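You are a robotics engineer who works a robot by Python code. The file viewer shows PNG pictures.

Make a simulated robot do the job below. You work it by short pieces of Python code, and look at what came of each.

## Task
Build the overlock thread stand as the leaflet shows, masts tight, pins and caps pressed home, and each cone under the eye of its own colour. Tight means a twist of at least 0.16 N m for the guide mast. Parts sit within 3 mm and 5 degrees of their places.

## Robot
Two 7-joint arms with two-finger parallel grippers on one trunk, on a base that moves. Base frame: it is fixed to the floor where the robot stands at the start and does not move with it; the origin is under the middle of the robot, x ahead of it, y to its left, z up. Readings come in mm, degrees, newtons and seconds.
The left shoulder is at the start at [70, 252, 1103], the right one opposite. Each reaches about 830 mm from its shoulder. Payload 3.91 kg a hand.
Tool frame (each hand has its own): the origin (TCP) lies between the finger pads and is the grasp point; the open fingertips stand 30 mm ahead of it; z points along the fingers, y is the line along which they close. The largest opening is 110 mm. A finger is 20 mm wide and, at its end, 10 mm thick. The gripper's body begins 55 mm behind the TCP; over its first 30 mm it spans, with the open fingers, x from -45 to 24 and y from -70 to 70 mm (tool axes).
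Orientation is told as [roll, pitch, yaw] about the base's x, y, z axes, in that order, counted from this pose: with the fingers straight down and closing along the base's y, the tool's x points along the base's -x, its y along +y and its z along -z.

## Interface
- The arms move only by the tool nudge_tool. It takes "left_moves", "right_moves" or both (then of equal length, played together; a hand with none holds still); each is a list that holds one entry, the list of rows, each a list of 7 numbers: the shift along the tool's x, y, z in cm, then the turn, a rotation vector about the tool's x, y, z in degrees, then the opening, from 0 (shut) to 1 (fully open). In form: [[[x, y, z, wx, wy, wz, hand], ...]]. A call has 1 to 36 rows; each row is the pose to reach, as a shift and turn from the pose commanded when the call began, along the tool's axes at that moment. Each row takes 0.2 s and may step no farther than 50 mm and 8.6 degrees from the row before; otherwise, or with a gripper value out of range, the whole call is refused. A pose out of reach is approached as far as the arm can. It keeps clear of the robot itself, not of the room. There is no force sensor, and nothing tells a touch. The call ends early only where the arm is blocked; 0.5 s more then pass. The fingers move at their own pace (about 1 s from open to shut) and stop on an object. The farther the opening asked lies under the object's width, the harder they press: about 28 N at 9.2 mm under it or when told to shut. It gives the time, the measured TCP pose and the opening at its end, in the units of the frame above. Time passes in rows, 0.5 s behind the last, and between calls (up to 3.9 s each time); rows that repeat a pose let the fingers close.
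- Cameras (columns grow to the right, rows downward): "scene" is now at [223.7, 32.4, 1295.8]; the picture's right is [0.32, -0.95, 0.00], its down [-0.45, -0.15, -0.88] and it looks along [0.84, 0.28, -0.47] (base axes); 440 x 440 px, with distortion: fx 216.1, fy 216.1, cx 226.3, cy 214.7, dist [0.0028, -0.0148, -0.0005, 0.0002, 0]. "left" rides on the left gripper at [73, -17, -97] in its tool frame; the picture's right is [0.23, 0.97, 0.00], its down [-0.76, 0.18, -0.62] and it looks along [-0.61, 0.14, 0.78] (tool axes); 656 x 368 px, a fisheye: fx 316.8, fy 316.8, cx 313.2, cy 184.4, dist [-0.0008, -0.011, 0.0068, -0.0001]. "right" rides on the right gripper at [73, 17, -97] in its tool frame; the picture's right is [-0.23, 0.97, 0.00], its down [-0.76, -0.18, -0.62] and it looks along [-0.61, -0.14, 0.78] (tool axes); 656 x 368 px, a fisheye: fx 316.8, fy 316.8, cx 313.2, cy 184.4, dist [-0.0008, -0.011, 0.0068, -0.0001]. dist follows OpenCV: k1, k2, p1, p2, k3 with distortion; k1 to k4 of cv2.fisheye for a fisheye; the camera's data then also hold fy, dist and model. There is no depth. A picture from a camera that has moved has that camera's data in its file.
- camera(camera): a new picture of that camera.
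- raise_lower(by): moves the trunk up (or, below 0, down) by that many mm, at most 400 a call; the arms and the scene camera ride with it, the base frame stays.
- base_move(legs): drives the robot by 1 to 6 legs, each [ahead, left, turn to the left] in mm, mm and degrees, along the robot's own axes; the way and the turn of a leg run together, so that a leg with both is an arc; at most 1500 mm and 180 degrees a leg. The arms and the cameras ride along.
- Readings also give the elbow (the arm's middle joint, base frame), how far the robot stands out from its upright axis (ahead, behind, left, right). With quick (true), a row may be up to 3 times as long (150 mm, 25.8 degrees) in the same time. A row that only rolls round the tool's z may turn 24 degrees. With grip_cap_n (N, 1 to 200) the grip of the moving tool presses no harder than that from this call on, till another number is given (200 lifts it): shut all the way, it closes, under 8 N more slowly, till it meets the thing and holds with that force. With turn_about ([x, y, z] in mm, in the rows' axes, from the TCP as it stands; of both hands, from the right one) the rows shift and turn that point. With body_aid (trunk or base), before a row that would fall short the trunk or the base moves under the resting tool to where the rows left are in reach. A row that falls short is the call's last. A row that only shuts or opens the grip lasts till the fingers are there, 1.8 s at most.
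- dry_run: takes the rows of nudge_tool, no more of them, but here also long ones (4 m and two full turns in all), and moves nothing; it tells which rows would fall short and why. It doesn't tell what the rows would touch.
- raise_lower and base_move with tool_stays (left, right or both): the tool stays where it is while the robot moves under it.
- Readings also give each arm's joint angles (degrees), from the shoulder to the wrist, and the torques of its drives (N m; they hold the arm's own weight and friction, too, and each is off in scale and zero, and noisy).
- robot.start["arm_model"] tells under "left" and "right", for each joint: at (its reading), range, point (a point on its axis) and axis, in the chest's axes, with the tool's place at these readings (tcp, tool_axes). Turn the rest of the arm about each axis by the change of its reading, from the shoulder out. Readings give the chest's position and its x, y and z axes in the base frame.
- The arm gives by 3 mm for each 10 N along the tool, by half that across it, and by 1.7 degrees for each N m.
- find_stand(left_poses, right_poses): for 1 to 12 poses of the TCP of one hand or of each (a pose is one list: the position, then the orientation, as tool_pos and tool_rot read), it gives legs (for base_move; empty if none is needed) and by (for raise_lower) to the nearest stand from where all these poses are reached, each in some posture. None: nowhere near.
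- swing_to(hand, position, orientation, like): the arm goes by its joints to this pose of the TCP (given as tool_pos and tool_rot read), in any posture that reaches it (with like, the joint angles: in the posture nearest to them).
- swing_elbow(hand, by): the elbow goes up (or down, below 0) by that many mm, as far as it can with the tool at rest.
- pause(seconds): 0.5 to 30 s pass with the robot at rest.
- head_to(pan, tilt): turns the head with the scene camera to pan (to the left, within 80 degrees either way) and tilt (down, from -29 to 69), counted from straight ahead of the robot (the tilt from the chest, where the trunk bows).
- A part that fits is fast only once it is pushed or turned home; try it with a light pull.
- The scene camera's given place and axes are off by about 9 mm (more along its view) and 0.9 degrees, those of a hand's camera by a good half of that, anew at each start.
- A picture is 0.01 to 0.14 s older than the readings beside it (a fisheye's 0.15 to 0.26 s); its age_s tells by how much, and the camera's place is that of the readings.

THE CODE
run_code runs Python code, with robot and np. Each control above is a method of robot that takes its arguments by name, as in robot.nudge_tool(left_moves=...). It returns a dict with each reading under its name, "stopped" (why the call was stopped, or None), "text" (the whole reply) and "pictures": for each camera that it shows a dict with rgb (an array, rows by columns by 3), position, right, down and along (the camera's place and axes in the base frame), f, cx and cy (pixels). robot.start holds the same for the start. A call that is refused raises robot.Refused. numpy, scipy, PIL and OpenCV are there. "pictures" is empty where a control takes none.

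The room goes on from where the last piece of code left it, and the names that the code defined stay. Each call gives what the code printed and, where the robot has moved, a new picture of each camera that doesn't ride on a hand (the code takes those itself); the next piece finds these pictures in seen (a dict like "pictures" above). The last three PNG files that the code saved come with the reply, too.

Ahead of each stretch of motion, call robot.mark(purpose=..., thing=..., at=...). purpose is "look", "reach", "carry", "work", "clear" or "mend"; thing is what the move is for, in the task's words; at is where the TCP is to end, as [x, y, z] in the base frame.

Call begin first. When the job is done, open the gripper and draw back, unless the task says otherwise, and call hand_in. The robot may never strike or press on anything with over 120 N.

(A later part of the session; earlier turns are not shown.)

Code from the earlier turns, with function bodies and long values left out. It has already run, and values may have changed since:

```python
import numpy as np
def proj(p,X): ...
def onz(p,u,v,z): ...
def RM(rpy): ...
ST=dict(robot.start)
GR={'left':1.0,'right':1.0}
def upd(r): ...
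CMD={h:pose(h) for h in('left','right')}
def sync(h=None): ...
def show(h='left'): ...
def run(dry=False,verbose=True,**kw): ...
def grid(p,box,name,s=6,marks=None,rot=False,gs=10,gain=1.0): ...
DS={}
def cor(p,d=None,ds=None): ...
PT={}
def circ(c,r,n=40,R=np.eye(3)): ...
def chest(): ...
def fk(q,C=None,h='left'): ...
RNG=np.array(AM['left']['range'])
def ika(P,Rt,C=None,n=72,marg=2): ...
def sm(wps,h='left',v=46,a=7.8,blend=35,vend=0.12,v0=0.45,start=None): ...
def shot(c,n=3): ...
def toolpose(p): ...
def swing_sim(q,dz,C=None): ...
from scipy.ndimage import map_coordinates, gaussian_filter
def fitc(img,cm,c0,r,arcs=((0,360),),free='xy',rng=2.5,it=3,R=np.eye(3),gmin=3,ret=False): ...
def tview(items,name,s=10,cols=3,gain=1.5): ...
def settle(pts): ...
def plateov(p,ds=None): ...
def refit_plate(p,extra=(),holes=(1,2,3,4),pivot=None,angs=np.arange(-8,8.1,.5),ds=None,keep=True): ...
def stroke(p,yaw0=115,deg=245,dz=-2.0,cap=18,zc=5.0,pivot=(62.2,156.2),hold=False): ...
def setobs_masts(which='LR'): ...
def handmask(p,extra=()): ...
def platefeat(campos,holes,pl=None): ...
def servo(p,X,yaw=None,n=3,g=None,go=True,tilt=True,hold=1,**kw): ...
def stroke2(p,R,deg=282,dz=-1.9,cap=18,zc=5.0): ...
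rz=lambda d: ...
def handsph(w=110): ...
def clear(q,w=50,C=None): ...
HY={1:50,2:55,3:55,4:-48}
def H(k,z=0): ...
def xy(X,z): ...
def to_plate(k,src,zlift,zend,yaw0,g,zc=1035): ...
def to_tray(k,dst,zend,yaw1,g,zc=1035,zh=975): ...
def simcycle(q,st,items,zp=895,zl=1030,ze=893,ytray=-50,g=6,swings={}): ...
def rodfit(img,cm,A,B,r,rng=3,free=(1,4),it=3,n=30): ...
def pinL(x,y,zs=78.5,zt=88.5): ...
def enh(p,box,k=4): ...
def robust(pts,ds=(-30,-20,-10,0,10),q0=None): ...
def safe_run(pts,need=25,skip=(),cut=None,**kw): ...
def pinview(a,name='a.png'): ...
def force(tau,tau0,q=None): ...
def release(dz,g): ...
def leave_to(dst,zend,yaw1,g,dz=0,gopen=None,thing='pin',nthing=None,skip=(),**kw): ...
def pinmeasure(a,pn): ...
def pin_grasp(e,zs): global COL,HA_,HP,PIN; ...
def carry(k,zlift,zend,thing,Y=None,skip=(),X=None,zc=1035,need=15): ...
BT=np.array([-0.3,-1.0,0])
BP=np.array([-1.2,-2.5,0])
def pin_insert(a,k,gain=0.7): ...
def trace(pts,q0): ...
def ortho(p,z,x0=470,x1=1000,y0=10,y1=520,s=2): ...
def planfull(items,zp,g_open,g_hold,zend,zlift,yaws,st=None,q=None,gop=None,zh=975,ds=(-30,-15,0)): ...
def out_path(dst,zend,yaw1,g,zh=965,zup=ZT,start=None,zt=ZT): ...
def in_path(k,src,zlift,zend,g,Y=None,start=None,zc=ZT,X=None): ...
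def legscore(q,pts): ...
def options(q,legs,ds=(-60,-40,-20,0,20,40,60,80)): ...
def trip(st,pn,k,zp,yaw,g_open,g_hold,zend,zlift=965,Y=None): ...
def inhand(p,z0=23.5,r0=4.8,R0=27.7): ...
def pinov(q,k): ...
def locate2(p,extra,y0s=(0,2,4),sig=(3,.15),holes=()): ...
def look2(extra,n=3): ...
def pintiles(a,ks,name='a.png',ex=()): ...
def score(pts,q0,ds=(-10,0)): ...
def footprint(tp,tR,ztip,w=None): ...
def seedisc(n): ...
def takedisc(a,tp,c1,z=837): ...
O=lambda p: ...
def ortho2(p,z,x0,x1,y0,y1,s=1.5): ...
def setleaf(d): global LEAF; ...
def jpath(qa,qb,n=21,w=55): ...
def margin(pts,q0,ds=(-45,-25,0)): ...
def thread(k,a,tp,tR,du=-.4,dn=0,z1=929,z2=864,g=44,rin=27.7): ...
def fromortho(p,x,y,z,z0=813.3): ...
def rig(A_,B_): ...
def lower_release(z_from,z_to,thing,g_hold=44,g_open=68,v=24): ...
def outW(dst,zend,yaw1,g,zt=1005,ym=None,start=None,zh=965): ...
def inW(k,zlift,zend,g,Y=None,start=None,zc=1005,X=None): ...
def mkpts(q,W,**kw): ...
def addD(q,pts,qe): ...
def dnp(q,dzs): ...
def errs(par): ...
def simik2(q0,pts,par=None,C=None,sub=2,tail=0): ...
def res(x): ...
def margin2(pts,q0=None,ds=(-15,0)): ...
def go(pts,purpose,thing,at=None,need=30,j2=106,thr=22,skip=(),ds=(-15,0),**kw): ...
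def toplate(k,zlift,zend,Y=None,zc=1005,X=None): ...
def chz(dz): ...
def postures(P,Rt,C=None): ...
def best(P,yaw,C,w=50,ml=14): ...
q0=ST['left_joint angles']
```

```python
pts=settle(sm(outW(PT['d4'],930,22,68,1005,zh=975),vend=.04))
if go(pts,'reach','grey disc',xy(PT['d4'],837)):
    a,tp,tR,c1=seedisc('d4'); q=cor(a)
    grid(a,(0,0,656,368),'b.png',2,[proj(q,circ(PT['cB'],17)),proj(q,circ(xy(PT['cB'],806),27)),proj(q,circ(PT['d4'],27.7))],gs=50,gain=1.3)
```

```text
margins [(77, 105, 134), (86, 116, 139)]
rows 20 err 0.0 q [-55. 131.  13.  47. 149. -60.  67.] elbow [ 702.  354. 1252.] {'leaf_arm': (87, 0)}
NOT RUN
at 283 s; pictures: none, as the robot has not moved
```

```python
if go(pts,'reach','grey disc',xy(PT['d4'],837),j2=100):
    a,tp,tR,c1=seedisc('d4'); q=cor(a)
    grid(a,(0,0,656,368),'b.png',2,[proj(q,circ(PT['cB'],17)),proj(q,circ(xy(PT['cB'],806),27)),proj(q,circ(PT['d4'],27.7))],gs=50,gain=1.3)
```

```text
margins [(77, 105, 134), (86, 116, 139)]
rows 20 err 0.0 q [-55. 131.  13.  47. 149. -60.  67.] elbow [ 702.  354. 1252.] {'leaf_arm': (87, 0)}
left t 286.9 pos [912.3 167.1 929.7] rot [-0.2  0.1 22.1] w 67.8 | meas-cmd [ 1.73 -2.04 -0.3 ] [-0.22  0.02  0.1 ] | stopped None
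   q [-56.0, 129.9, 16.9, 46.0, 146.3, -60.7, 67.7] elbow [705.4, 357.4, 1248.9] tau [15.84, 3.72, 2.03, -6.39, -0.16, 0.25, 0.06]
d4 hole [909.36 169.2  813.29   4.7 ] tcp [912.18 167.98 929.82] d [-2.82  1.22]
at 287 s; pictures: scene, a.png, b.png
```

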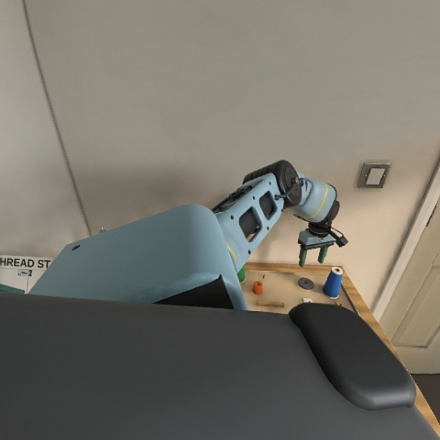

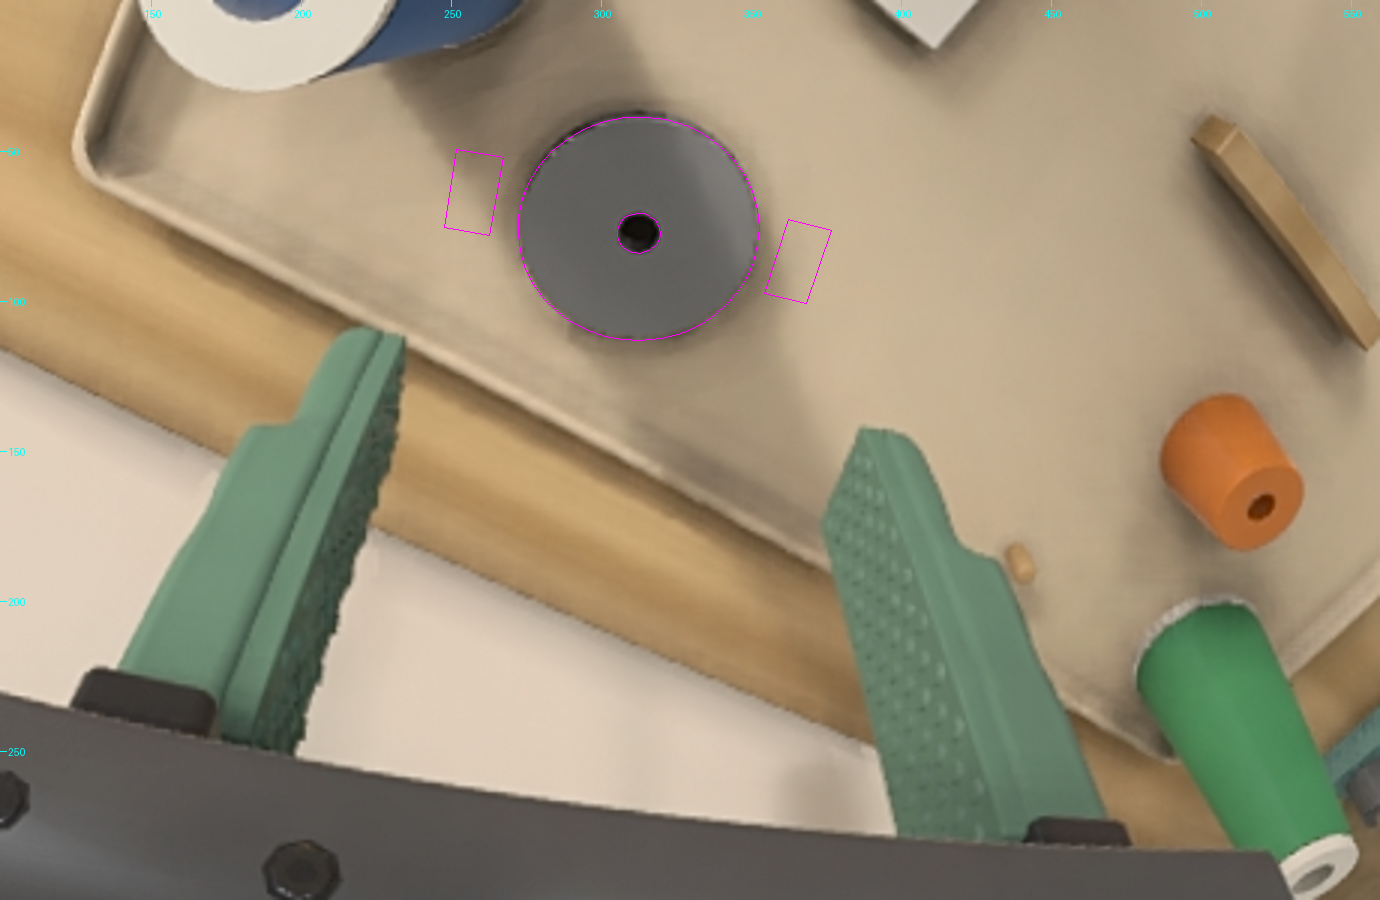

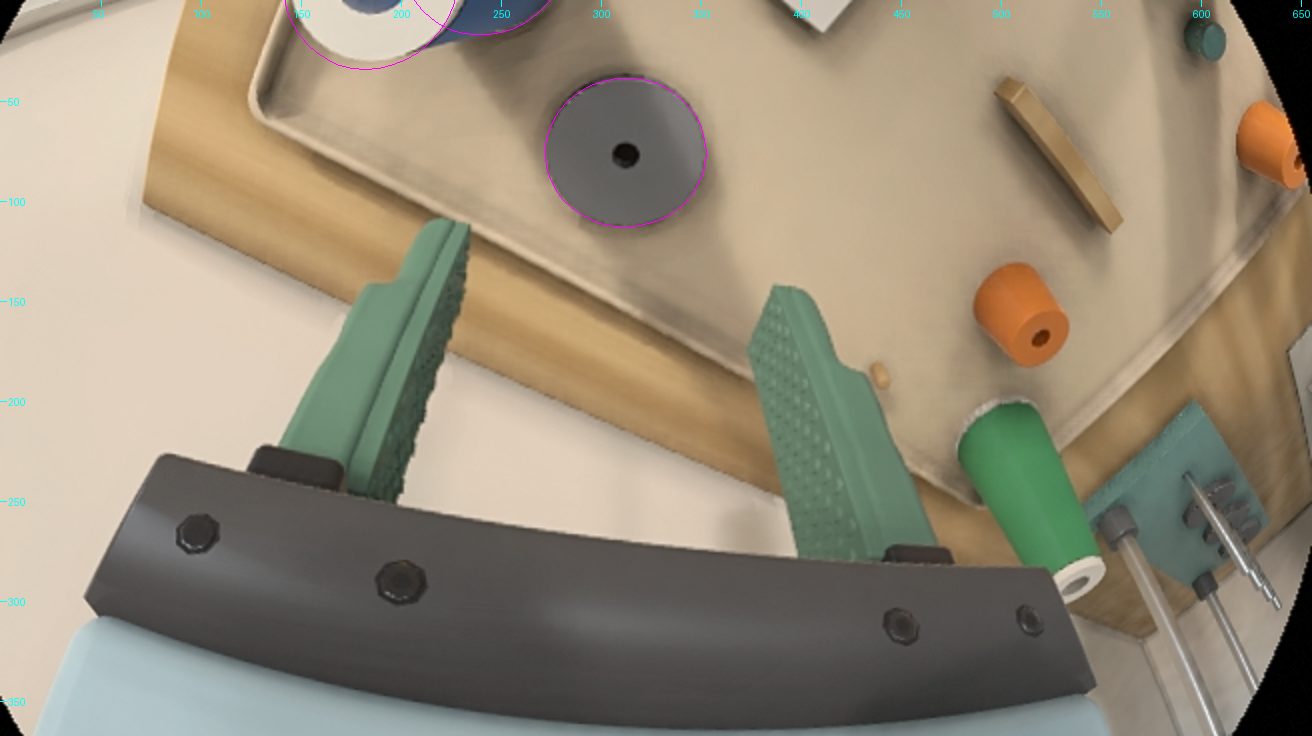

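```python
q0=np.array(ST['left_joint angles']); c,R=CMD['left']
for dz in(-45,-58,-70):
    q=q0.copy()
    for t in np.linspace(0,1,7)[1:]: q=simik2(q,[(c+[0,0,dz*t],R,.6)],C=chz(dz*t))[-1]
    Q=simik2(q,[(np.array(xy(c,z)),R,.6) for z in(855,845,837,837)],C=chz(dz)); print(dz,q.round(),Q[-1].round(),np.linalg.norm(fk(Q[-1],chz(dz))[0]-xy(c,837)).round(1))
```

```text
-45 [-47. 125.  21.  52. 137. -60.  72.] [-58. 126.  26.  47. 139. -58.  70.] 0.0
-58 [-45. 125.  20.  53. 136. -60.  72.] [-53. 125.  25.  50. 137. -58.  71.] 0.0
-70 [-43. 124.  20.  54. 136. -60.  73.] [-48. 124.  23.  52. 136. -58.  72.] 0.0
at 287 s; pictures: none, as the robot has not moved
```

```python
robot.mark(purpose='reach',thing='grey disc',at=list(map(float,xy(PT['d4'],837))))
r=upd(robot.raise_lower(by=-50)); print(r['stopped']); sync(); show('left'); print(ST['chest position'],ST['trunk travel left (down, up)'] if 'trunk travel left (down, up)' in ST else '')
a,tp,tR,c1=seedisc('d4'); print({k:round(v) for k,v in clear(ST['left_joint angles'],68).items() if v<50})
```

```text
None
left t 288.1 pos [910.9 169.4 881.5] rot [-0.2  0.1 22. ] w 67.8 | meas-cmd [0. 0. 0.] [0. 0. 0.] | stopped None
   q [-44.4, 119.7, 31.1, 55.6, 124.5, -63.9, 76.8] elbow [727.6, 388.5, 1190.2] tau [13.39, 5.85, 5.04, -5.28, 0.02, 0.23, -0.04]
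[160.3, 415.5, 1161.4] [-417.0, 98.0]
d4 hole [909.78 170.26 813.29   4.82] tcp [912.28 169.99 881.2 ] d [-2.5   0.27]
{'cB': 28}
at 288 s; pictures: scene, a.png
```

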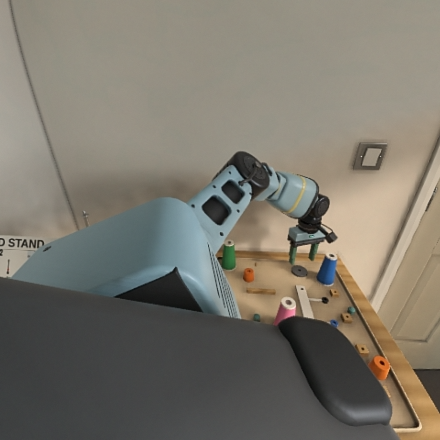

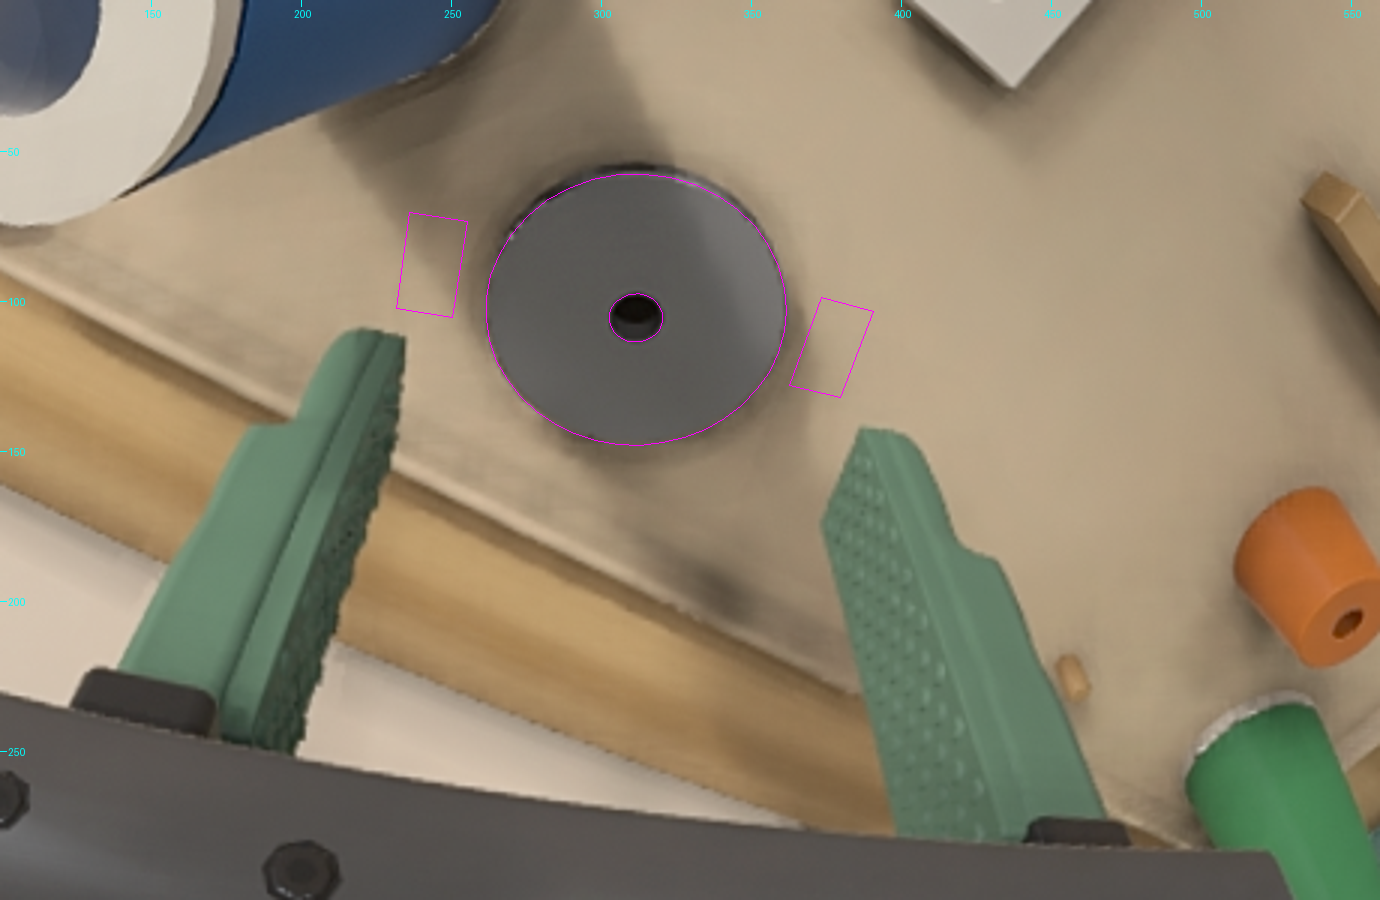

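```python
c,R=CMD['left']; tgt=c+np.array([c1[0]-tp[0],c1[1]-tp[1],837.3-tp[2]])
Q=simik2(ST['left_joint angles'],[(c+(tgt-c)*t,R,.6) for t in(.45,.92,1,1)]); print(Q[-1].round(),{k:round(v) for k,v in clear(Q[-1],68).items() if v<50})
HP=takedisc(a,tp,c1,837.3); print(HP)
```

```text
[-52. 122.  31.  53. 129. -59.  75.] {'cB': 13}
left t 290.1 pos [908.  170.5 836.3] rot [-0.1  0.1 22. ] w 53.6 | meas-cmd [-0.4   0.83 -1.3 ] [ 0.09  0.04 -0.  ] | stopped None
   q [-52.3, 121.1, 32.9, 53.2, 127.4, -59.2, 75.3] elbow [724.9, 376.3, 1164.9] tau [13.77, 3.65, 3.78, -5.35, -0.06, 0.16, 0.03]
  hole [-0.81  0.13 23.5   4.91] rim [ 0.31  0.13 22.1  27.7 ] hole2 [ 0.08 -0.07 22.1   4.85]
[-0.81  0.13 30.5 ]
at 290 s; pictures: scene, a.png
```

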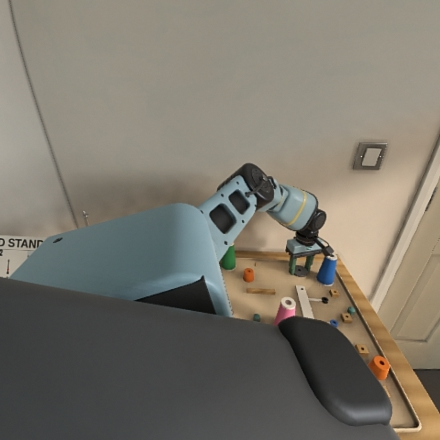

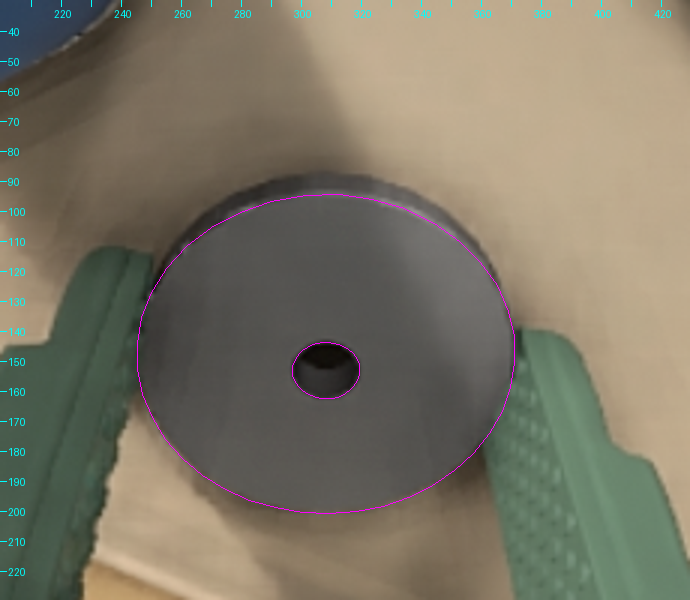

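```python
HP=np.array([-.4,.05,30.5]); DISC=[np.vstack([circ([HP[0],0,23.],28.5),circ([HP[0],0,31],28.5)])]
def simlegs(q,legs,C):
    o=[]
    for nm,pts in legs:
        Q=simik2(q,pts,C=C); cl=min(clear(q_,pt[2]*110,C)['leaf_arm'] for q_,pt in zip(Q,pts)); err=max(np.linalg.norm(fk(q_,C)[0]-pt[0]) for q_,pt in zip(Q,pts)); q=Q[-1]
        o.append('%s clr %d J2 %d..%d end(%d,%d,J5 %d)%s'%(nm,cl,Q[:,1].min(),Q[:,1].max(),q[0],q[1],q[4],' ERR%d'%err if err>2 else ''))
    return o,q
def legin(st,k,zend=865,Y=None,zc=1005,zl=975):
    return sm(in_path(k,None,zl,zend,44,Y=Y,start=st,zc=zc),start=st,vend=.05)
def legout(st,n,z,yw,zt=1005): return sm(outW(PT[n],z,yw,44,zt,start=st),start=st,vend=.04)
c,R=CMD['left']; q0=np.array(ST['left_joint angles'])
for up in(0,50):
    C=chest() if up==0 else chz(0); q=q0.copy(); st=(c+[0,0,up],R)
    if up:
        for t in np.linspace(0,1,7)[1:]: q=simik2(q,[(c+[0,0,up*t],R,.6)],C=chz(-56*(1-t)))[-1]
    legs=[]
    def add(nm,pts):
        global st
        legs.append((nm,pts)); st=pts[-1][:2]
    add('h4',legin(st,4))
    for n,yw,k in(('HC',-25,1),('HB',-25,2),('HD',-80,3),('HA',-45,4)):
        add(n,legout(st,n,850,yw)); add('h%d'%k,legin(st,k))
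    o,_=simlegs(q,legs,C); print(up); print('\n'.join(o))
```

```text
0
h4 clr -61 J2 36..120 end(-42,36,J5 72) ERR12
HC clr -61 J2 37..77 end(-43,77,J5 84)
h1 clr -57 J2 29..76 end(-43,29,J5 68)
HB clr -56 J2 29..56 end(-45,56,J5 69)
h2 clr -59 J2 28..55 end(-43,28,J5 71)
HD clr -53 J2 28..132 end(-55,132,J5 93)
h3 clr -62 J2 30..132 end(-42,30,J5 71) ERR2
HA clr -61 J2 31..76 end(-48,75,J5 65) ERR30
h4 clr -59 J2 37..74 end(-43,37,J5 73) ERR28
50
h4 clr 77 J2 105..136 end(64,120,J5 117)
HC clr 86 J2 92..136 end(24,92,J5 95)
h1 clr 36 J2 93..143 end(91,133,J5 134)
HB clr 48 J2 107..143 end(20,107,J5 70)
h2 clr 56 J2 109..142 end(78,128,J5 135)
HD clr 67 J2 107..144 end(-61,144,J5 106)
h3 clr -61 J2 30..144 end(-40,30,J5 63)
HA clr -61 J2 30..87 end(-44,87,J5 58) ERR3
h4 clr -59 J2 37..84 end(-42,37,J5 66) ERR4
at 290 s; pictures: none, as the robot has not moved
```

```python
robot.mark(purpose='carry',thing='grey disc',at=list(map(float,xy(H(4),864))))
r=upd(robot.raise_lower(by=50)); print(r['stopped']); sync(); CMD['left']=(CMD['left'][0],RM([0,0,22])); show('left'); print(ST['chest position'])
def toplate2(k,zlift,zend,Y=None,zc=1005,X=None,lift0=True):
    Yw=HY[k] if Y is None else Y; off=RM([0,0,Yw])@np.array([HP[0],HP[1],0]); X0=H(k) if X is None else X
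    W=in_path(k,None,zlift,zend,GR['left']*110,Y=Y,X=X0-off,zc=zc)
    return settle(sm(W if lift0 else W[1:],vend=.05))
pts=toplate2(4,975,950,lift0=False); print(margin2(pts,ds=(-15,0,15,30,45)))
for d in(15,30,45): print(swing_sim(ST['left_joint angles'],d).round())
```

```text
None
left t 291.3 pos [909.8 170.  885. ] rot [ 0.  -0.3 21.9] w 53.6 | meas-cmd [0. 0. 0.] [ 0.11 -0.28 -0.1 ] | stopped None
   q [-67.5, 126.3, 36.4, 43.0, 132.2, -61.0, 71.5] elbow [711.2, 364.7, 1204.0] tau [14.65, 1.76, 3.35, -5.29, -0.04, 0.1, -0.01]
[154.1, 436.8, 1218.3]
[(-57, 39, 71), (-57, 39, 71), (-57, 39, 71), (-57, 39, 71), (-57, 39, 71)]
[-68. 126.  36.  43. 132. -61.  72.]
[-68. 126.  36.  43. 132. -61.  72.]
[-68. 126.  36.  43. 132. -61.  72.]
at 291 s; pictures: scene
```

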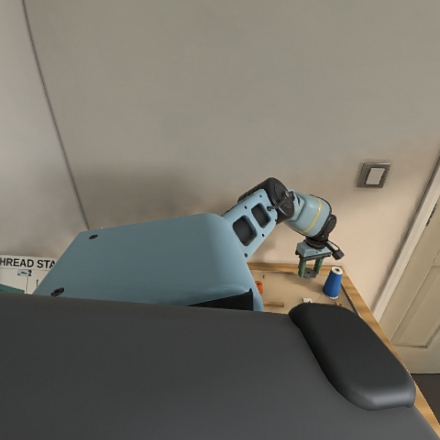

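```python
RNG[0,0]=-68
c,R=CMD['left']; X=H(4)+BP-RM([0,0,-42])@np.array([HP[0],HP[1],0])
P1=sm([(xy(c,960),22,44),([880,250,985],12,44)],vend=.2); Q=simik2(ST['left_joint angles'],P1); print(len(P1),Q[-1].round())
P2=settle(sm([([812,520,1005],-30,44),(xy(X,1010),-42,44),(xy(X,950),-42,44,32)],start=P1[-1][:2],vend=.05))
for d in(0,30,50,70,90):
    q1=swing_sim(Q[-1],d) if d else Q[-1]; print(d,q1.round(),margin2(P2,q1,(-15,0)))
for d in(15,30,45): q1=swing_sim(ST['left_joint angles'],d); print('now',d,q1.round(),margin2(pts,q1,(-10,0)))
```

```text
6 [-24. 106.  19.  77. 108. -70.  77.]
0 [-24. 106.  19.  77. 108. -70.  77.] [(-48, 39, 71), (-61, 39, 71)]
30 [-19. 113.   5.  77. 118. -64.  74.] [(118, 99, 116), (122, 107, 118)]
50 [-19. 118.  -2.  77. 126. -59.  70.] [(122, 109, 119), (125, 114, 121)]
70 [-20. 124.  -9.  77. 138. -54.  65.] [(125, 116, 121), (128, 121, 124)]
90 [-24. 133. -19.  77. 156. -48.  54.] [(129, 123, 125), (131, 127, 128)]
now 15 [-63. 132.  17.  43. 151. -57.  66.] [(120, 101, 117), (124, 112, 120)]
now 30 [-62. 136.   6.  43. 164. -55.  61.] [(122, 108, 119), (127, 118, 123)]
now 45 [-62. 136.   6.  43. 164. -55.  61.] [(122, 108, 119), (127, 118, 123)]
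at 291 s; pictures: none, as the robot has not moved
```

```python
r=run(left=P1)
r=upd(robot.swing_elbow(hand='left',by=85)); show('left')
if go(P2,'carry','grey disc',xy(H(4),864),j2=112):
    a,tp,tR=look2(DISC+[]); h,o,h2=inhand(a); pintiles(a,[(4,0),(3,95),(3,7)])
    q=cor(a); grid(a,(0,0,656,368),'b.png',2,plateov(a)[:4]+sum([pinov(q,k) for k in(1,2,3,4)],[]),gs=50,gain=1.3)
```

```text
left t 293.0 pos [878.2 249.4 984.5] rot [ 0.1 -0.2 12.2] w 53.6 | meas-cmd [-1.8 -0.6 -0.5] [ 0.14 -0.17  0.2 ] | stopped None
   q [-23.5, 105.8, 19.1, 77.4, 107.3, -70.7, 77.6] elbow [729.7, 503.0, 1270.1] tau [9.77, 13.12, 7.27, -3.83, -0.01, 0.16, 0.05]
left t 294.5 pos [878.1 249.5 984.6] rot [ 0.1 -0.2 12.2] w 53.6 | meas-cmd [-1.9 -0.5 -0.4] [ 0.14 -0.17  0.2 ] | stopped None
   q [-20.4, 128.4, -14.0, 77.7, 144.7, -50.9, 61.3] elbow [698.0, 432.8, 1347.8] tau [11.74, 11.71, 2.91, -5.74, -0.19, 0.15, 0.04]
  margins [(126, 119, 123), (128, 124, 125)]
rows 13 err 0.0 q [ 52. 130. -96. 101. 129. -39. -19.] elbow [ 628.  678. 1367.] {'leaf_arm': (131, 12), 'mastR': (15, 12), 'pin4': (18, 11)}
left t 297.2 pos [827.7 618.3 952.6] rot [  0.1   0.  -42. ] w 53.6 | meas-cmd [-1.55 -1.43  2.6 ] [ 0.07 -0.07  0.  ] | stopped None
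   q [53.7, 130.4, -96.1, 101.8, 125.8, -39.9, -16.9] elbow [627.5, 686.0, 1365.9] tau [-4.05, 14.26, 4.25, -3.86, -0.09, 0.12, 0.08]
  locate2 105 n 75 [ 0.75  3.96 -0.06 -0.02 -0.01  0.27]
  held pt (plate) [  -2.14 -118.81  105.1 ] tcp-cmd [-1.07  3.4   2.28] rpy [0.14, 0.07, -41.68]
  hole [-0.73  0.09 23.5   4.91] rim [ 0.1   0.09 22.96 27.7 ] hole2 [-0.39  0.02 22.96  4.89]
at 297 s; pictures: scene, a.png, b.png
```

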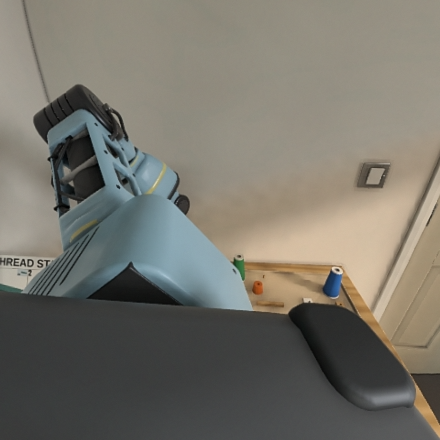

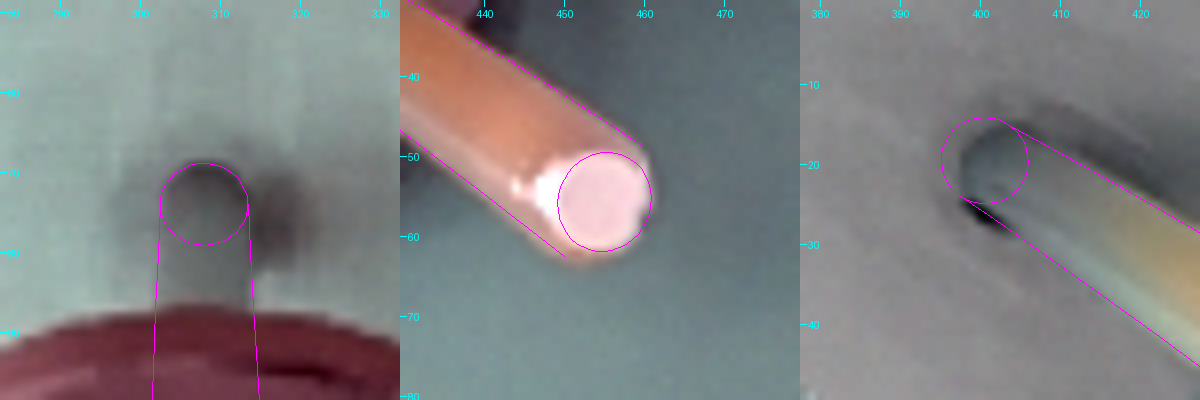

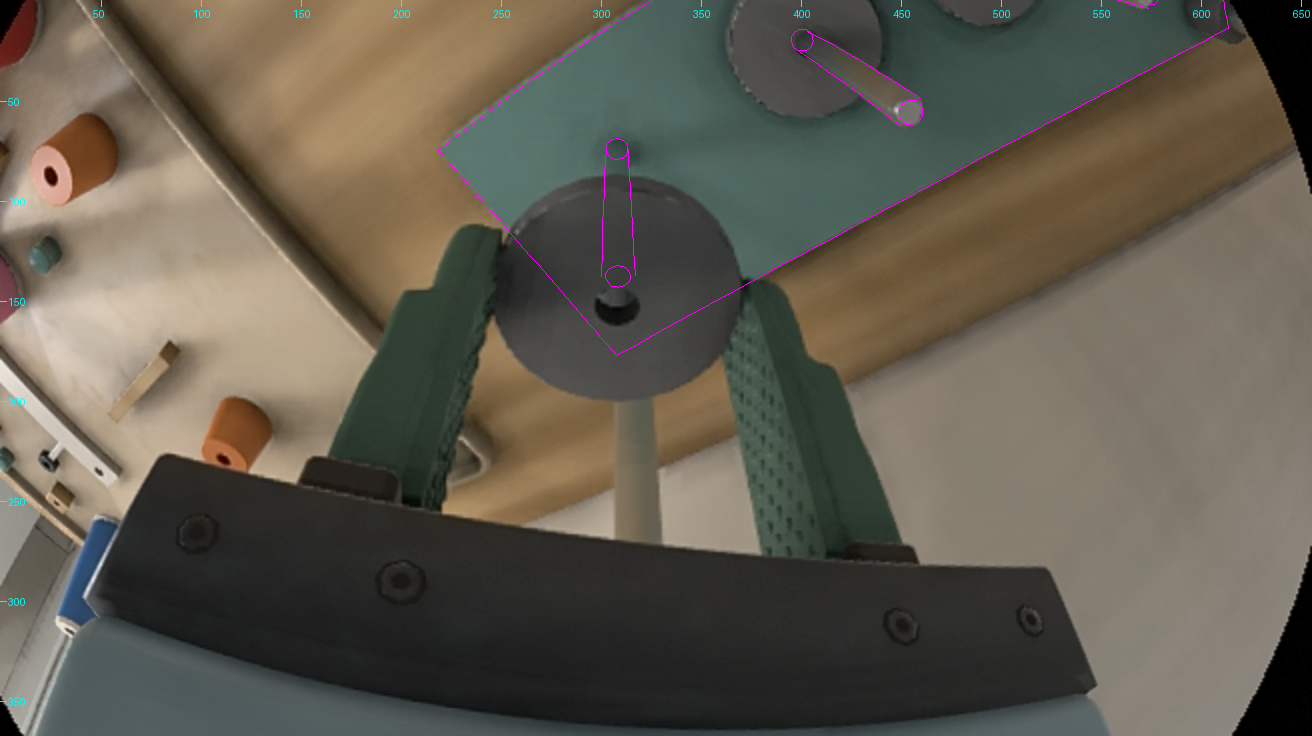

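```python
b=thread(4,a,tp,tR,du=0,dn=0)
tview([(b,(200,30,430,230),[circ([HP[0],0,23.5],27.7),circ([HP[0],0,23.5],4.9)])],'a.png',3,1,1.3)
c,R=CMD['left']; st=(c+[0,0,-65],R); q1=simik2(ST['left_joint angles'],[(c+[0,0,-30],R,.6),st+(.6,)])[-1]
import itertools
for order in([('HC',-42,1),('HB',-25,2),('HA',-45,3),('HD',-80,4)],[('HB',-42,1),('HA',-25,2),('HC',-25,3),('HD',-80,4)],[('HD',-80,1)]):
    legs=[]; st=(c+[0,0,-65],R)
    for n,yw,k in order:
        add(n,legout(st,n,850,yw)); add('h%d'%k,legin(st,k))
    print('\n'.join(simlegs(q1,legs,None)[0])); print()
```

```text
corr [ 2.24 -0.98  0.  ]
  F [ 1.04  0.58 -2.7 ] dz 1.6823052992609746
HC clr 89 J2 92..135 end(11,92,J5 96)
h1 clr 38 J2 94..141 end(90,132,J5 136)
HB clr 49 J2 108..143 end(19,108,J5 70)
h2 clr 56 J2 109..141 end(78,127,J5 135)
HA clr 68 J2 91..141 end(7,91,J5 59) ERR2
h3 clr 73 J2 93..139 end(65,122,J5 133) ERR4
HD clr 83 J2 107..144 end(-61,144,J5 106)
h4 clr -60 J2 37..143 end(-41,37,J5 65)

HB clr 90 J2 113..135 end(2,113,J5 69)
h1 clr 38 J2 115..141 end(90,132,J5 136)
HA clr 50 J2 93..143 end(-8,93,J5 59) ERR2
h2 clr 56 J2 97..142 end(79,128,J5 134) ERR3
HC clr 66 J2 92..141 end(23,92,J5 95)
h3 clr 73 J2 93..139 end(64,122,J5 134)
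HD clr 83 J2 108..144 end(-61,144,J5 106)
h4 clr -60 J2 37..144 end(-40,37,J5 65)

HD clr 90 J2 115..145 end(-60,145,J5 108)
h1 clr -58 J2 29..145 end(-42,29,J5 62)
at 298 s; pictures: scene, a.png
```

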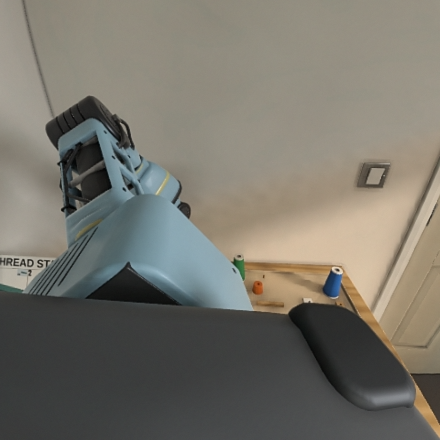

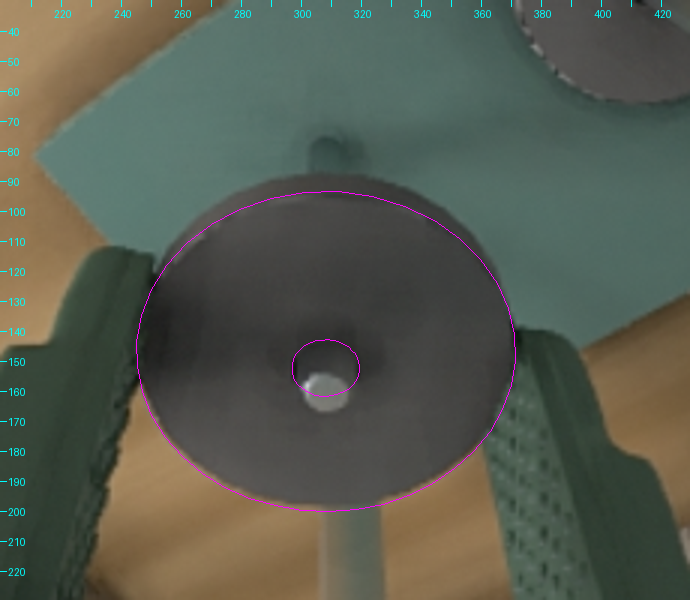

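```python
lower_release(929,864.5,'grey disc')
b=shot('left',2); DS[b['id']]=np.array([.5,3,0,0,0,0.]); q=cor(b)
grid(b,(200,30,430,230),'b.png',3,[proj(q,circ(H(4,7),27.7)),proj(q,circ(H(4,0),27.7))],gain=1.4)
c,R=CMD['left']; q1=np.array(ST['left_joint angles'])
for order in([('HA',-90,1),('HB',30,2),('HC',45,3),('HD',20,4)],[('HA',-90,1),('HB',30,2),('HD',20,3),('HC',-42,4)],[('HB',0,1),('HC',45,2),('HD',20,3),('HA',-90,4)]):
    legs=[]; st=(c,R)
    for n,yw,k in order:
        add(n,legout(st,n,848,yw)); add('h%d'%k,legin(st,k))
    print('\n'.join(simlegs(q1,legs,None)[0])); print()
```

```text
rows 5 err 0.0 q [  57.  118. -106.   95.  125.  -30.  -17.] elbow [ 667.  669. 1309.] {'leaf_arm': (82, 4), 'mastR': (14, 0), 'pin4': (4, 4)}
left t 300.0 pos [829.4 617.5 864.8] rot [  0.1   0.  -41.8] w 67.6 | meas-cmd [-2.1  -1.25  2.58] [ 0.07 -0.07  0.2 ] | stopped None
   q [56.4, 118.6, -105.9, 95.9, 124.6, -30.2, -15.9] elbow [665.3, 669.3, 1310.7] tau [-3.28, 14.29, 3.04, -3.36, -0.09, 0.05, 0.02]
HA clr 79 J2 91..135 end(10,91,J5 58) ERR2
h1 clr 38 J2 93..142 end(90,131,J5 137) ERR4
HB clr 50 J2 133..145 end(-37,144,J5 121)
h2 clr 55 J2 128..144 end(79,128,J5 133)
HC clr 66 J2 106..141 end(-20,106,J5 115)
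h3 clr 72 J2 106..139 end(66,122,J5 132)
HD clr 82 J2 125..147 end(-59,147,J5 111) ERR5
h4 clr -58 J2 37..146 end(-41,37,J5 66)

HA clr 79 J2 91..135 end(10,91,J5 58) ERR2
h1 clr 38 J2 93..142 end(90,131,J5 137) ERR4
HB clr 50 J2 133..145 end(-37,144,J5 121)
h2 clr 55 J2 128..144 end(79,128,J5 133)
HD clr 66 J2 130..147 end(-59,147,J5 111) ERR7
h3 clr -62 J2 31..146 end(-42,31,J5 64)
HC clr -60 J2 31..87 end(-45,87,J5 91)
h4 clr -60 J2 38..86 end(-42,38,J5 66)

HB clr 90 J2 120..142 end(-35,142,J5 127)
h1 clr 37 J2 132..142 end(90,132,J5 135)
HC clr 49 J2 105..142 end(-19,105,J5 113)
h2 clr 55 J2 106..142 end(79,128,J5 133)
HD clr 66 J2 130..147 end(-59,147,J5 111) ERR7
h3 clr -62 J2 31..146 end(-42,31,J5 64)
HA clr -60 J2 31..88 end(-47,88,J5 58)
h4 clr -60 J2 38..85 end(-42,38,J5 66) ERR3
at 300 s; pictures: scene, b.png
```

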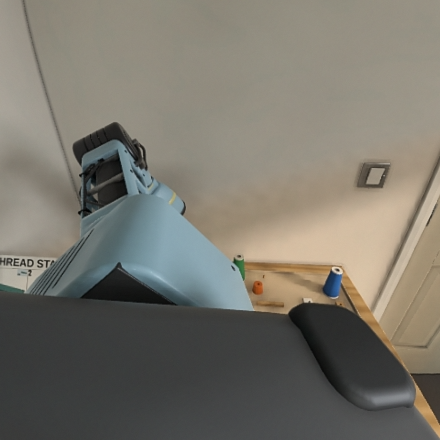

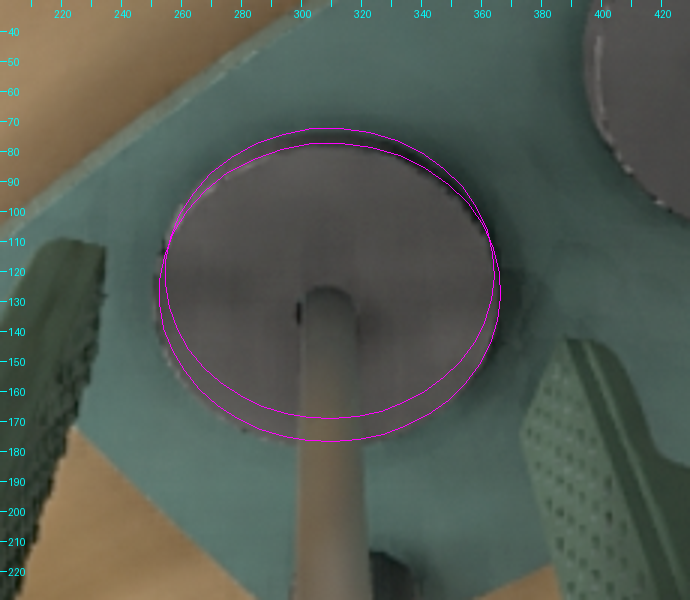

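```python
for order in([('HB',0,1),('HA',90,2),('HC',60,3),('HD',20,4)],[('HB',0,1),('HA',80,2),('HC',45,3)],[('HB',20,1),('HA',100,2)]):
    legs=[]; st=(c,R)
    for n,yw,k in order:
        add(n,legout(st,n,848,yw)); add('h%d'%k,legin(st,k))
    print('\n'.join(simlegs(q1,legs,None)[0])); print()
def bodyclr(P,yaw,n,r=16.5):
    d=RM([0,0,yaw]).T@(PT[n]-np.array(P)); return round(float(np.hypot(max(-45-d[0],d[0]-24,0),max(abs(d[1])-60,0))-r))
for yw in(-100,-90,-80,70,80,90,100,110): print(yw,{n:bodyclr(PT['HA'],yw,n) for n in('cY','cR','cK','cP')})
for yw in(0,20,40): print('HB',yw,{n:bodyclr(PT['HB'],yw,n) for n in('cR','cP')})
```

```text
HB clr 90 J2 120..142 end(-35,142,J5 127)
h1 clr 37 J2 132..142 end(90,132,J5 135)
HA clr 49 J2 133..147 end(-41,147,J5 164) ERR38
h2 clr 51 J2 129..147 end(82,129,J5 129) ERR38
HC clr 62 J2 108..141 end(-22,108,J5 118)
h3 clr 71 J2 109..139 end(67,123,J5 130)
HD clr 81 J2 125..147 end(-59,147,J5 111) ERR5
h4 clr -58 J2 37..146 end(-41,37,J5 66)

HB clr 90 J2 120..142 end(-35,142,J5 127)
h1 clr 37 J2 132..142 end(90,132,J5 135)
HA clr 49 J2 133..147 end(-41,147,J5 164) ERR38
h2 clr 53 J2 129..147 end(81,129,J5 131) ERR38
HC clr 64 J2 104..141 end(-19,104,J5 112)
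h3 clr 72 J2 105..139 end(66,123,J5 132)

HB clr 90 J2 120..143 end(-33,140,J5 136)
h1 clr 36 J2 132..143 end(91,132,J5 134)
HA clr 48 J2 134..147 end(-41,147,J5 164) ERR38
h2 clr 50 J2 130..147 end(82,130,J5 127) ERR38

-100 {'cY': 12, 'cR': 27, 'cK': 18, 'cP': 28}
-90 {'cY': 12, 'cR': 28, 'cK': 24, 'cP': 31}
-80 {'cY': 10, 'cR': 27, 'cK': 33, 'cP': 39}
70 {'cY': 30, 'cR': 4, 'cK': 16, 'cP': 39}
80 {'cY': 33, 'cR': 6, 'cK': 10, 'cP': 43}
90 {'cY': 33, 'cR': 7, 'cK': 6, 'cP': 51}
100 {'cY': 31, 'cR': 6, 'cK': 12, 'cP': 60}
110 {'cY': 26, 'cR': 3, 'cK': 22, 'cP': 70}
HB 0 {'cR': 50, 'cP': 68}
HB 20 {'cR': 41, 'cP': 64}
HB 40 {'cR': 22, 'cP': 73}
at 300 s; pictures: none, as the robot has not moved
```

```python
c,R=CMD['left']; q1=np.array(ST['left_joint angles'])
for d in(0,8,14,20):
    q2=swing_sim(q1,d) if d else q1; legs=[]; st=(c,R); add('HA',legout(st,'HA',848,-90)); add('h1',legin(st,1)); print(d,q2.round(),simlegs(q2,legs,None)[0])
for ym in(-42,-20):
    legs=[]; st=(c,R); W=[(xy(c,1000),-42,50,42),([780,510,1000],ym,50),(xy(PT['HA'],965),-90,50),(xy(PT['HA'],848),-90,50,32)]; add('HA',sm(W,vend=.04)); add('h1',legin(st,1)); print(ym,simlegs(q1,legs,None)[0])
```

```text
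0 [  56.  119. -106.   96.  125.  -30.  -16.] ['HA clr 79 J2 91..135 end(10,91,J5 58) ERR2', 'h1 clr 38 J2 93..142 end(90,131,J5 137) ERR4']
8 [  49.  118. -103.   96.  132.  -27.  -21.] ['HA clr 95 J2 105..136 end(-24,105,J5 57) ERR2', 'h1 clr 39 J2 106..141 end(89,131,J5 137) ERR4']
14 [ 41. 117. -99.  96. 142. -24. -28.] ['HA clr 99 J2 118..147 end(-29,118,J5 53) ERR5', 'h1 clr 39 J2 119..141 end(89,131,J5 138) ERR4']
20 [ 28. 116. -93.  96. 160. -21. -42.] ['HA clr 103 J2 118..147 end(-41,147,J5 164) ERR45', 'h1 clr 41 J2 130..147 end(88,130,J5 140) ERR38']
-42 ['HA clr 85 J2 92..136 end(-3,92,J5 58) ERR3', 'h1 clr 39 J2 95..141 end(89,131,J5 137) ERR4']
-20 ['HA clr 90 J2 95..137 end(-15,95,J5 58) ERR3', 'h1 clr 39 J2 99..141 end(89,131,J5 137) ERR4']
at 300 s; pictures: none, as the robot has not moved
```

```python
W=[(xy(c,1000),-42,68,42),([790,520,1000],-25,60),(xy(PT['HB']+BT,965),0,54),(xy(PT['HB']+BT,875),0,54,32)]
pts=settle(sm(W,vend=.04))
def seeholder(n,ztip=815):
    a=shot('left',3); tp,tR=toolpose(a); q=cor(a)
    c1=fitc(a['rgb'],q,PT[n],15.3,arcs=((0,360),),free='xy',rng=7); c1=fitc(a['rgb'],q,c1[:3],4.8,free='xyr',rng=3); c2=fitc(a['rgb'],q,c1[:3],15.3,free='xyr',rng=2); print(n,'hole',c1,'top',c2,'tcp',tp,'d',c1[:2]-tp[:2])
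    grid(a,(100,0,560,300),'a.png',3,[proj(q,circ(c1[:3],15.3)),proj(q,circ(c1[:3],4.8)),proj(q,circ(xy(c1[:3],805.5),19))]+[proj(q,f+[*(c1[:2]-tp[:2]),0]) for f in footprint(tp,tR,ztip)],gs=50,gain=1.3)
    PT[n]=c1[:3]; return a,tp,tR,c1
if go(pts,'reach','orange holder',xy(PT['HB'],845),j2=100,skip=('HB',)):
    a,tp,tR,c1=seeholder('HB')
```

```text
margins [(82, 113, 75), (90, 121, 125)]
rows 15 err 0.0 q [-27. 142. -38. 128. 129.   7.  72.] elbow [ 667.  374. 1372.] {'leaf_arm': (90, 0), 'mastR': (13, 1)}
left t 303.2 pos [683.  398.5 875.4] rot [ 0.2 -0.1  0. ] w 54.1 | meas-cmd [-0.48 -1.29  0.4 ] [ 0.2 -0.1  0. ] | stopped None
   q [-27.4, 142.2, -38.3, 128.7, 130.0, 7.2, 71.2] elbow [667.4, 371.1, 1372.8] tau [7.99, 8.08, -0.9, -1.24, -0.02, 0.24, 0.01]
HB hole [683.09 402.24 836.96   5.24] top [683.77 402.27 836.96  15.19] tcp [683.53 399.05 875.2 ] d [-0.44  3.19]
at 303 s; pictures: scene, a.png
```

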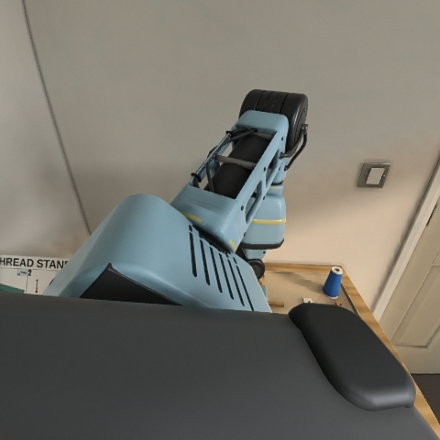

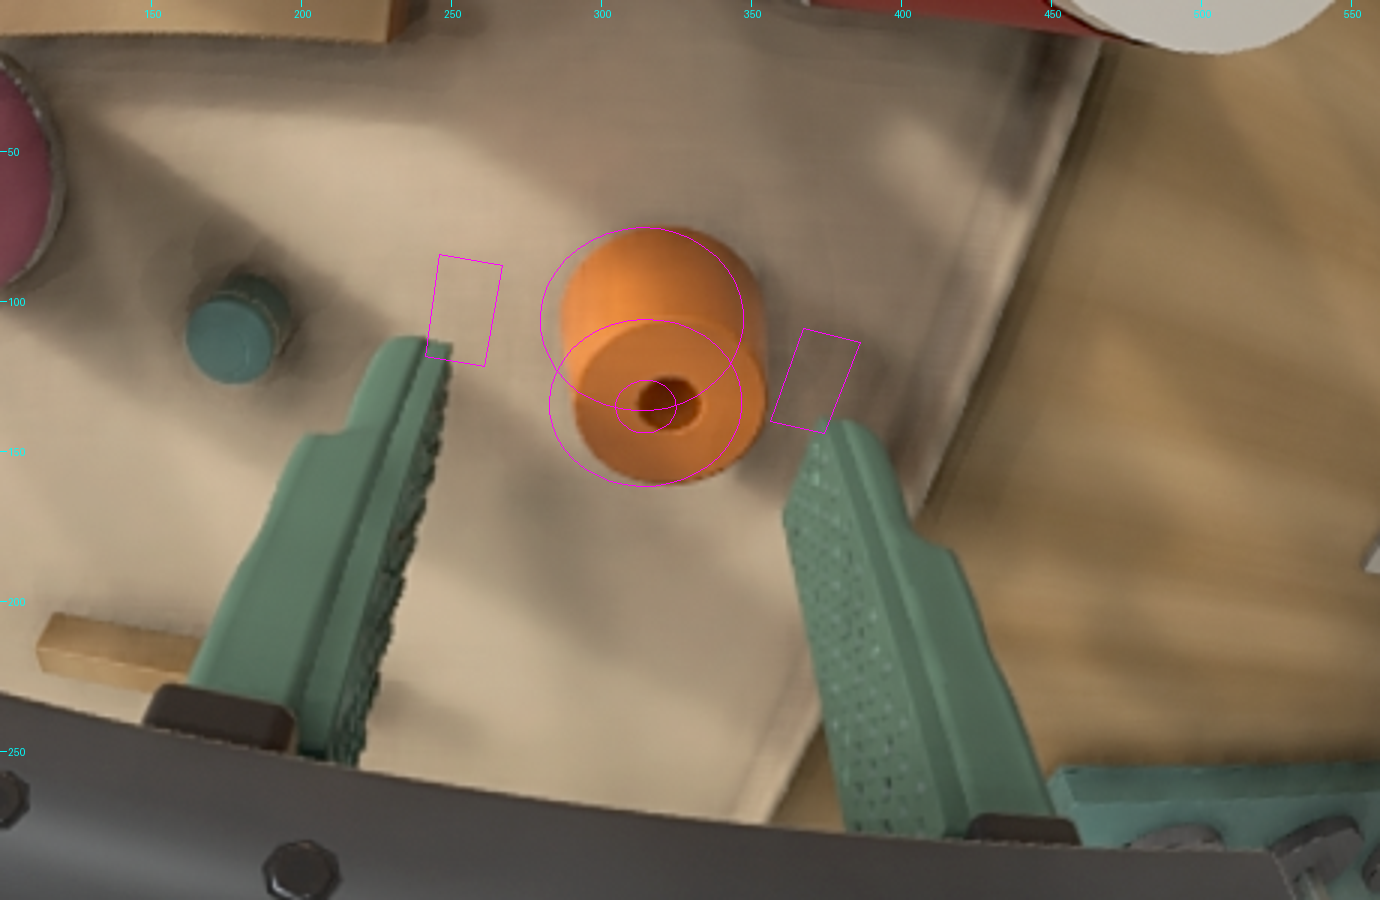

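```python
def darkblob(img,uv,rpx,search=16):
    I=img.astype(float).sum(2); k=gaussian_filter(I,rpx*.5)-gaussian_filter(I,rpx*1.3); u,v=np.round(uv).astype(int)
    v0,u0=max(v-search,0),max(u-search,0); w=k[v0:v+search+1,u0:u+search+1]; j=np.unravel_index(w.argmin(),w.shape); return u0+j[1],v0+j[0]
def fitholder(a,cm,X0):
    u,v=darkblob(a['rgb'],proj(cm,X0),10); X=onz(cm,u,v,X0[2])
    c1=fitc(a['rgb'],cm,X,4.8,free='xyr',rng=2.5); c2=fitc(a['rgb'],cm,c1[:3],15.3,free='xyr',rng=2); print('  hole',c1,'top',c2); return c1,c2
def seeholder(n,ztip=815,a=None):
    a=a or shot('left',3); tp,tR=toolpose(a); q=cor(a); c1,c2=fitholder(a,q,PT[n]); print(n,'tcp',tp,'d',c1[:2]-tp[:2])
    grid(a,(100,0,560,300),'a.png',3,[proj(q,circ(c1[:3],15.3)),proj(q,circ(c1[:3],4.8)),proj(q,circ(xy(c1[:3],805.5),19))]+[proj(q,f+[*(c1[:2]-tp[:2]),0]) for f in footprint(tp,tR,ztip)],gs=50,gain=1.3)
    PT[n]=c1[:3]; return a,tp,tR,c1
a,tp,tR,c1=seeholder('HB')
```

```text
hole [681.82 405.74 836.96   4.91] top [682.32 405.99 836.96  15.07]
HB tcp [683.53 399.05 875.2 ] d [-1.71  6.69]
at 303 s; pictures: a.png
```

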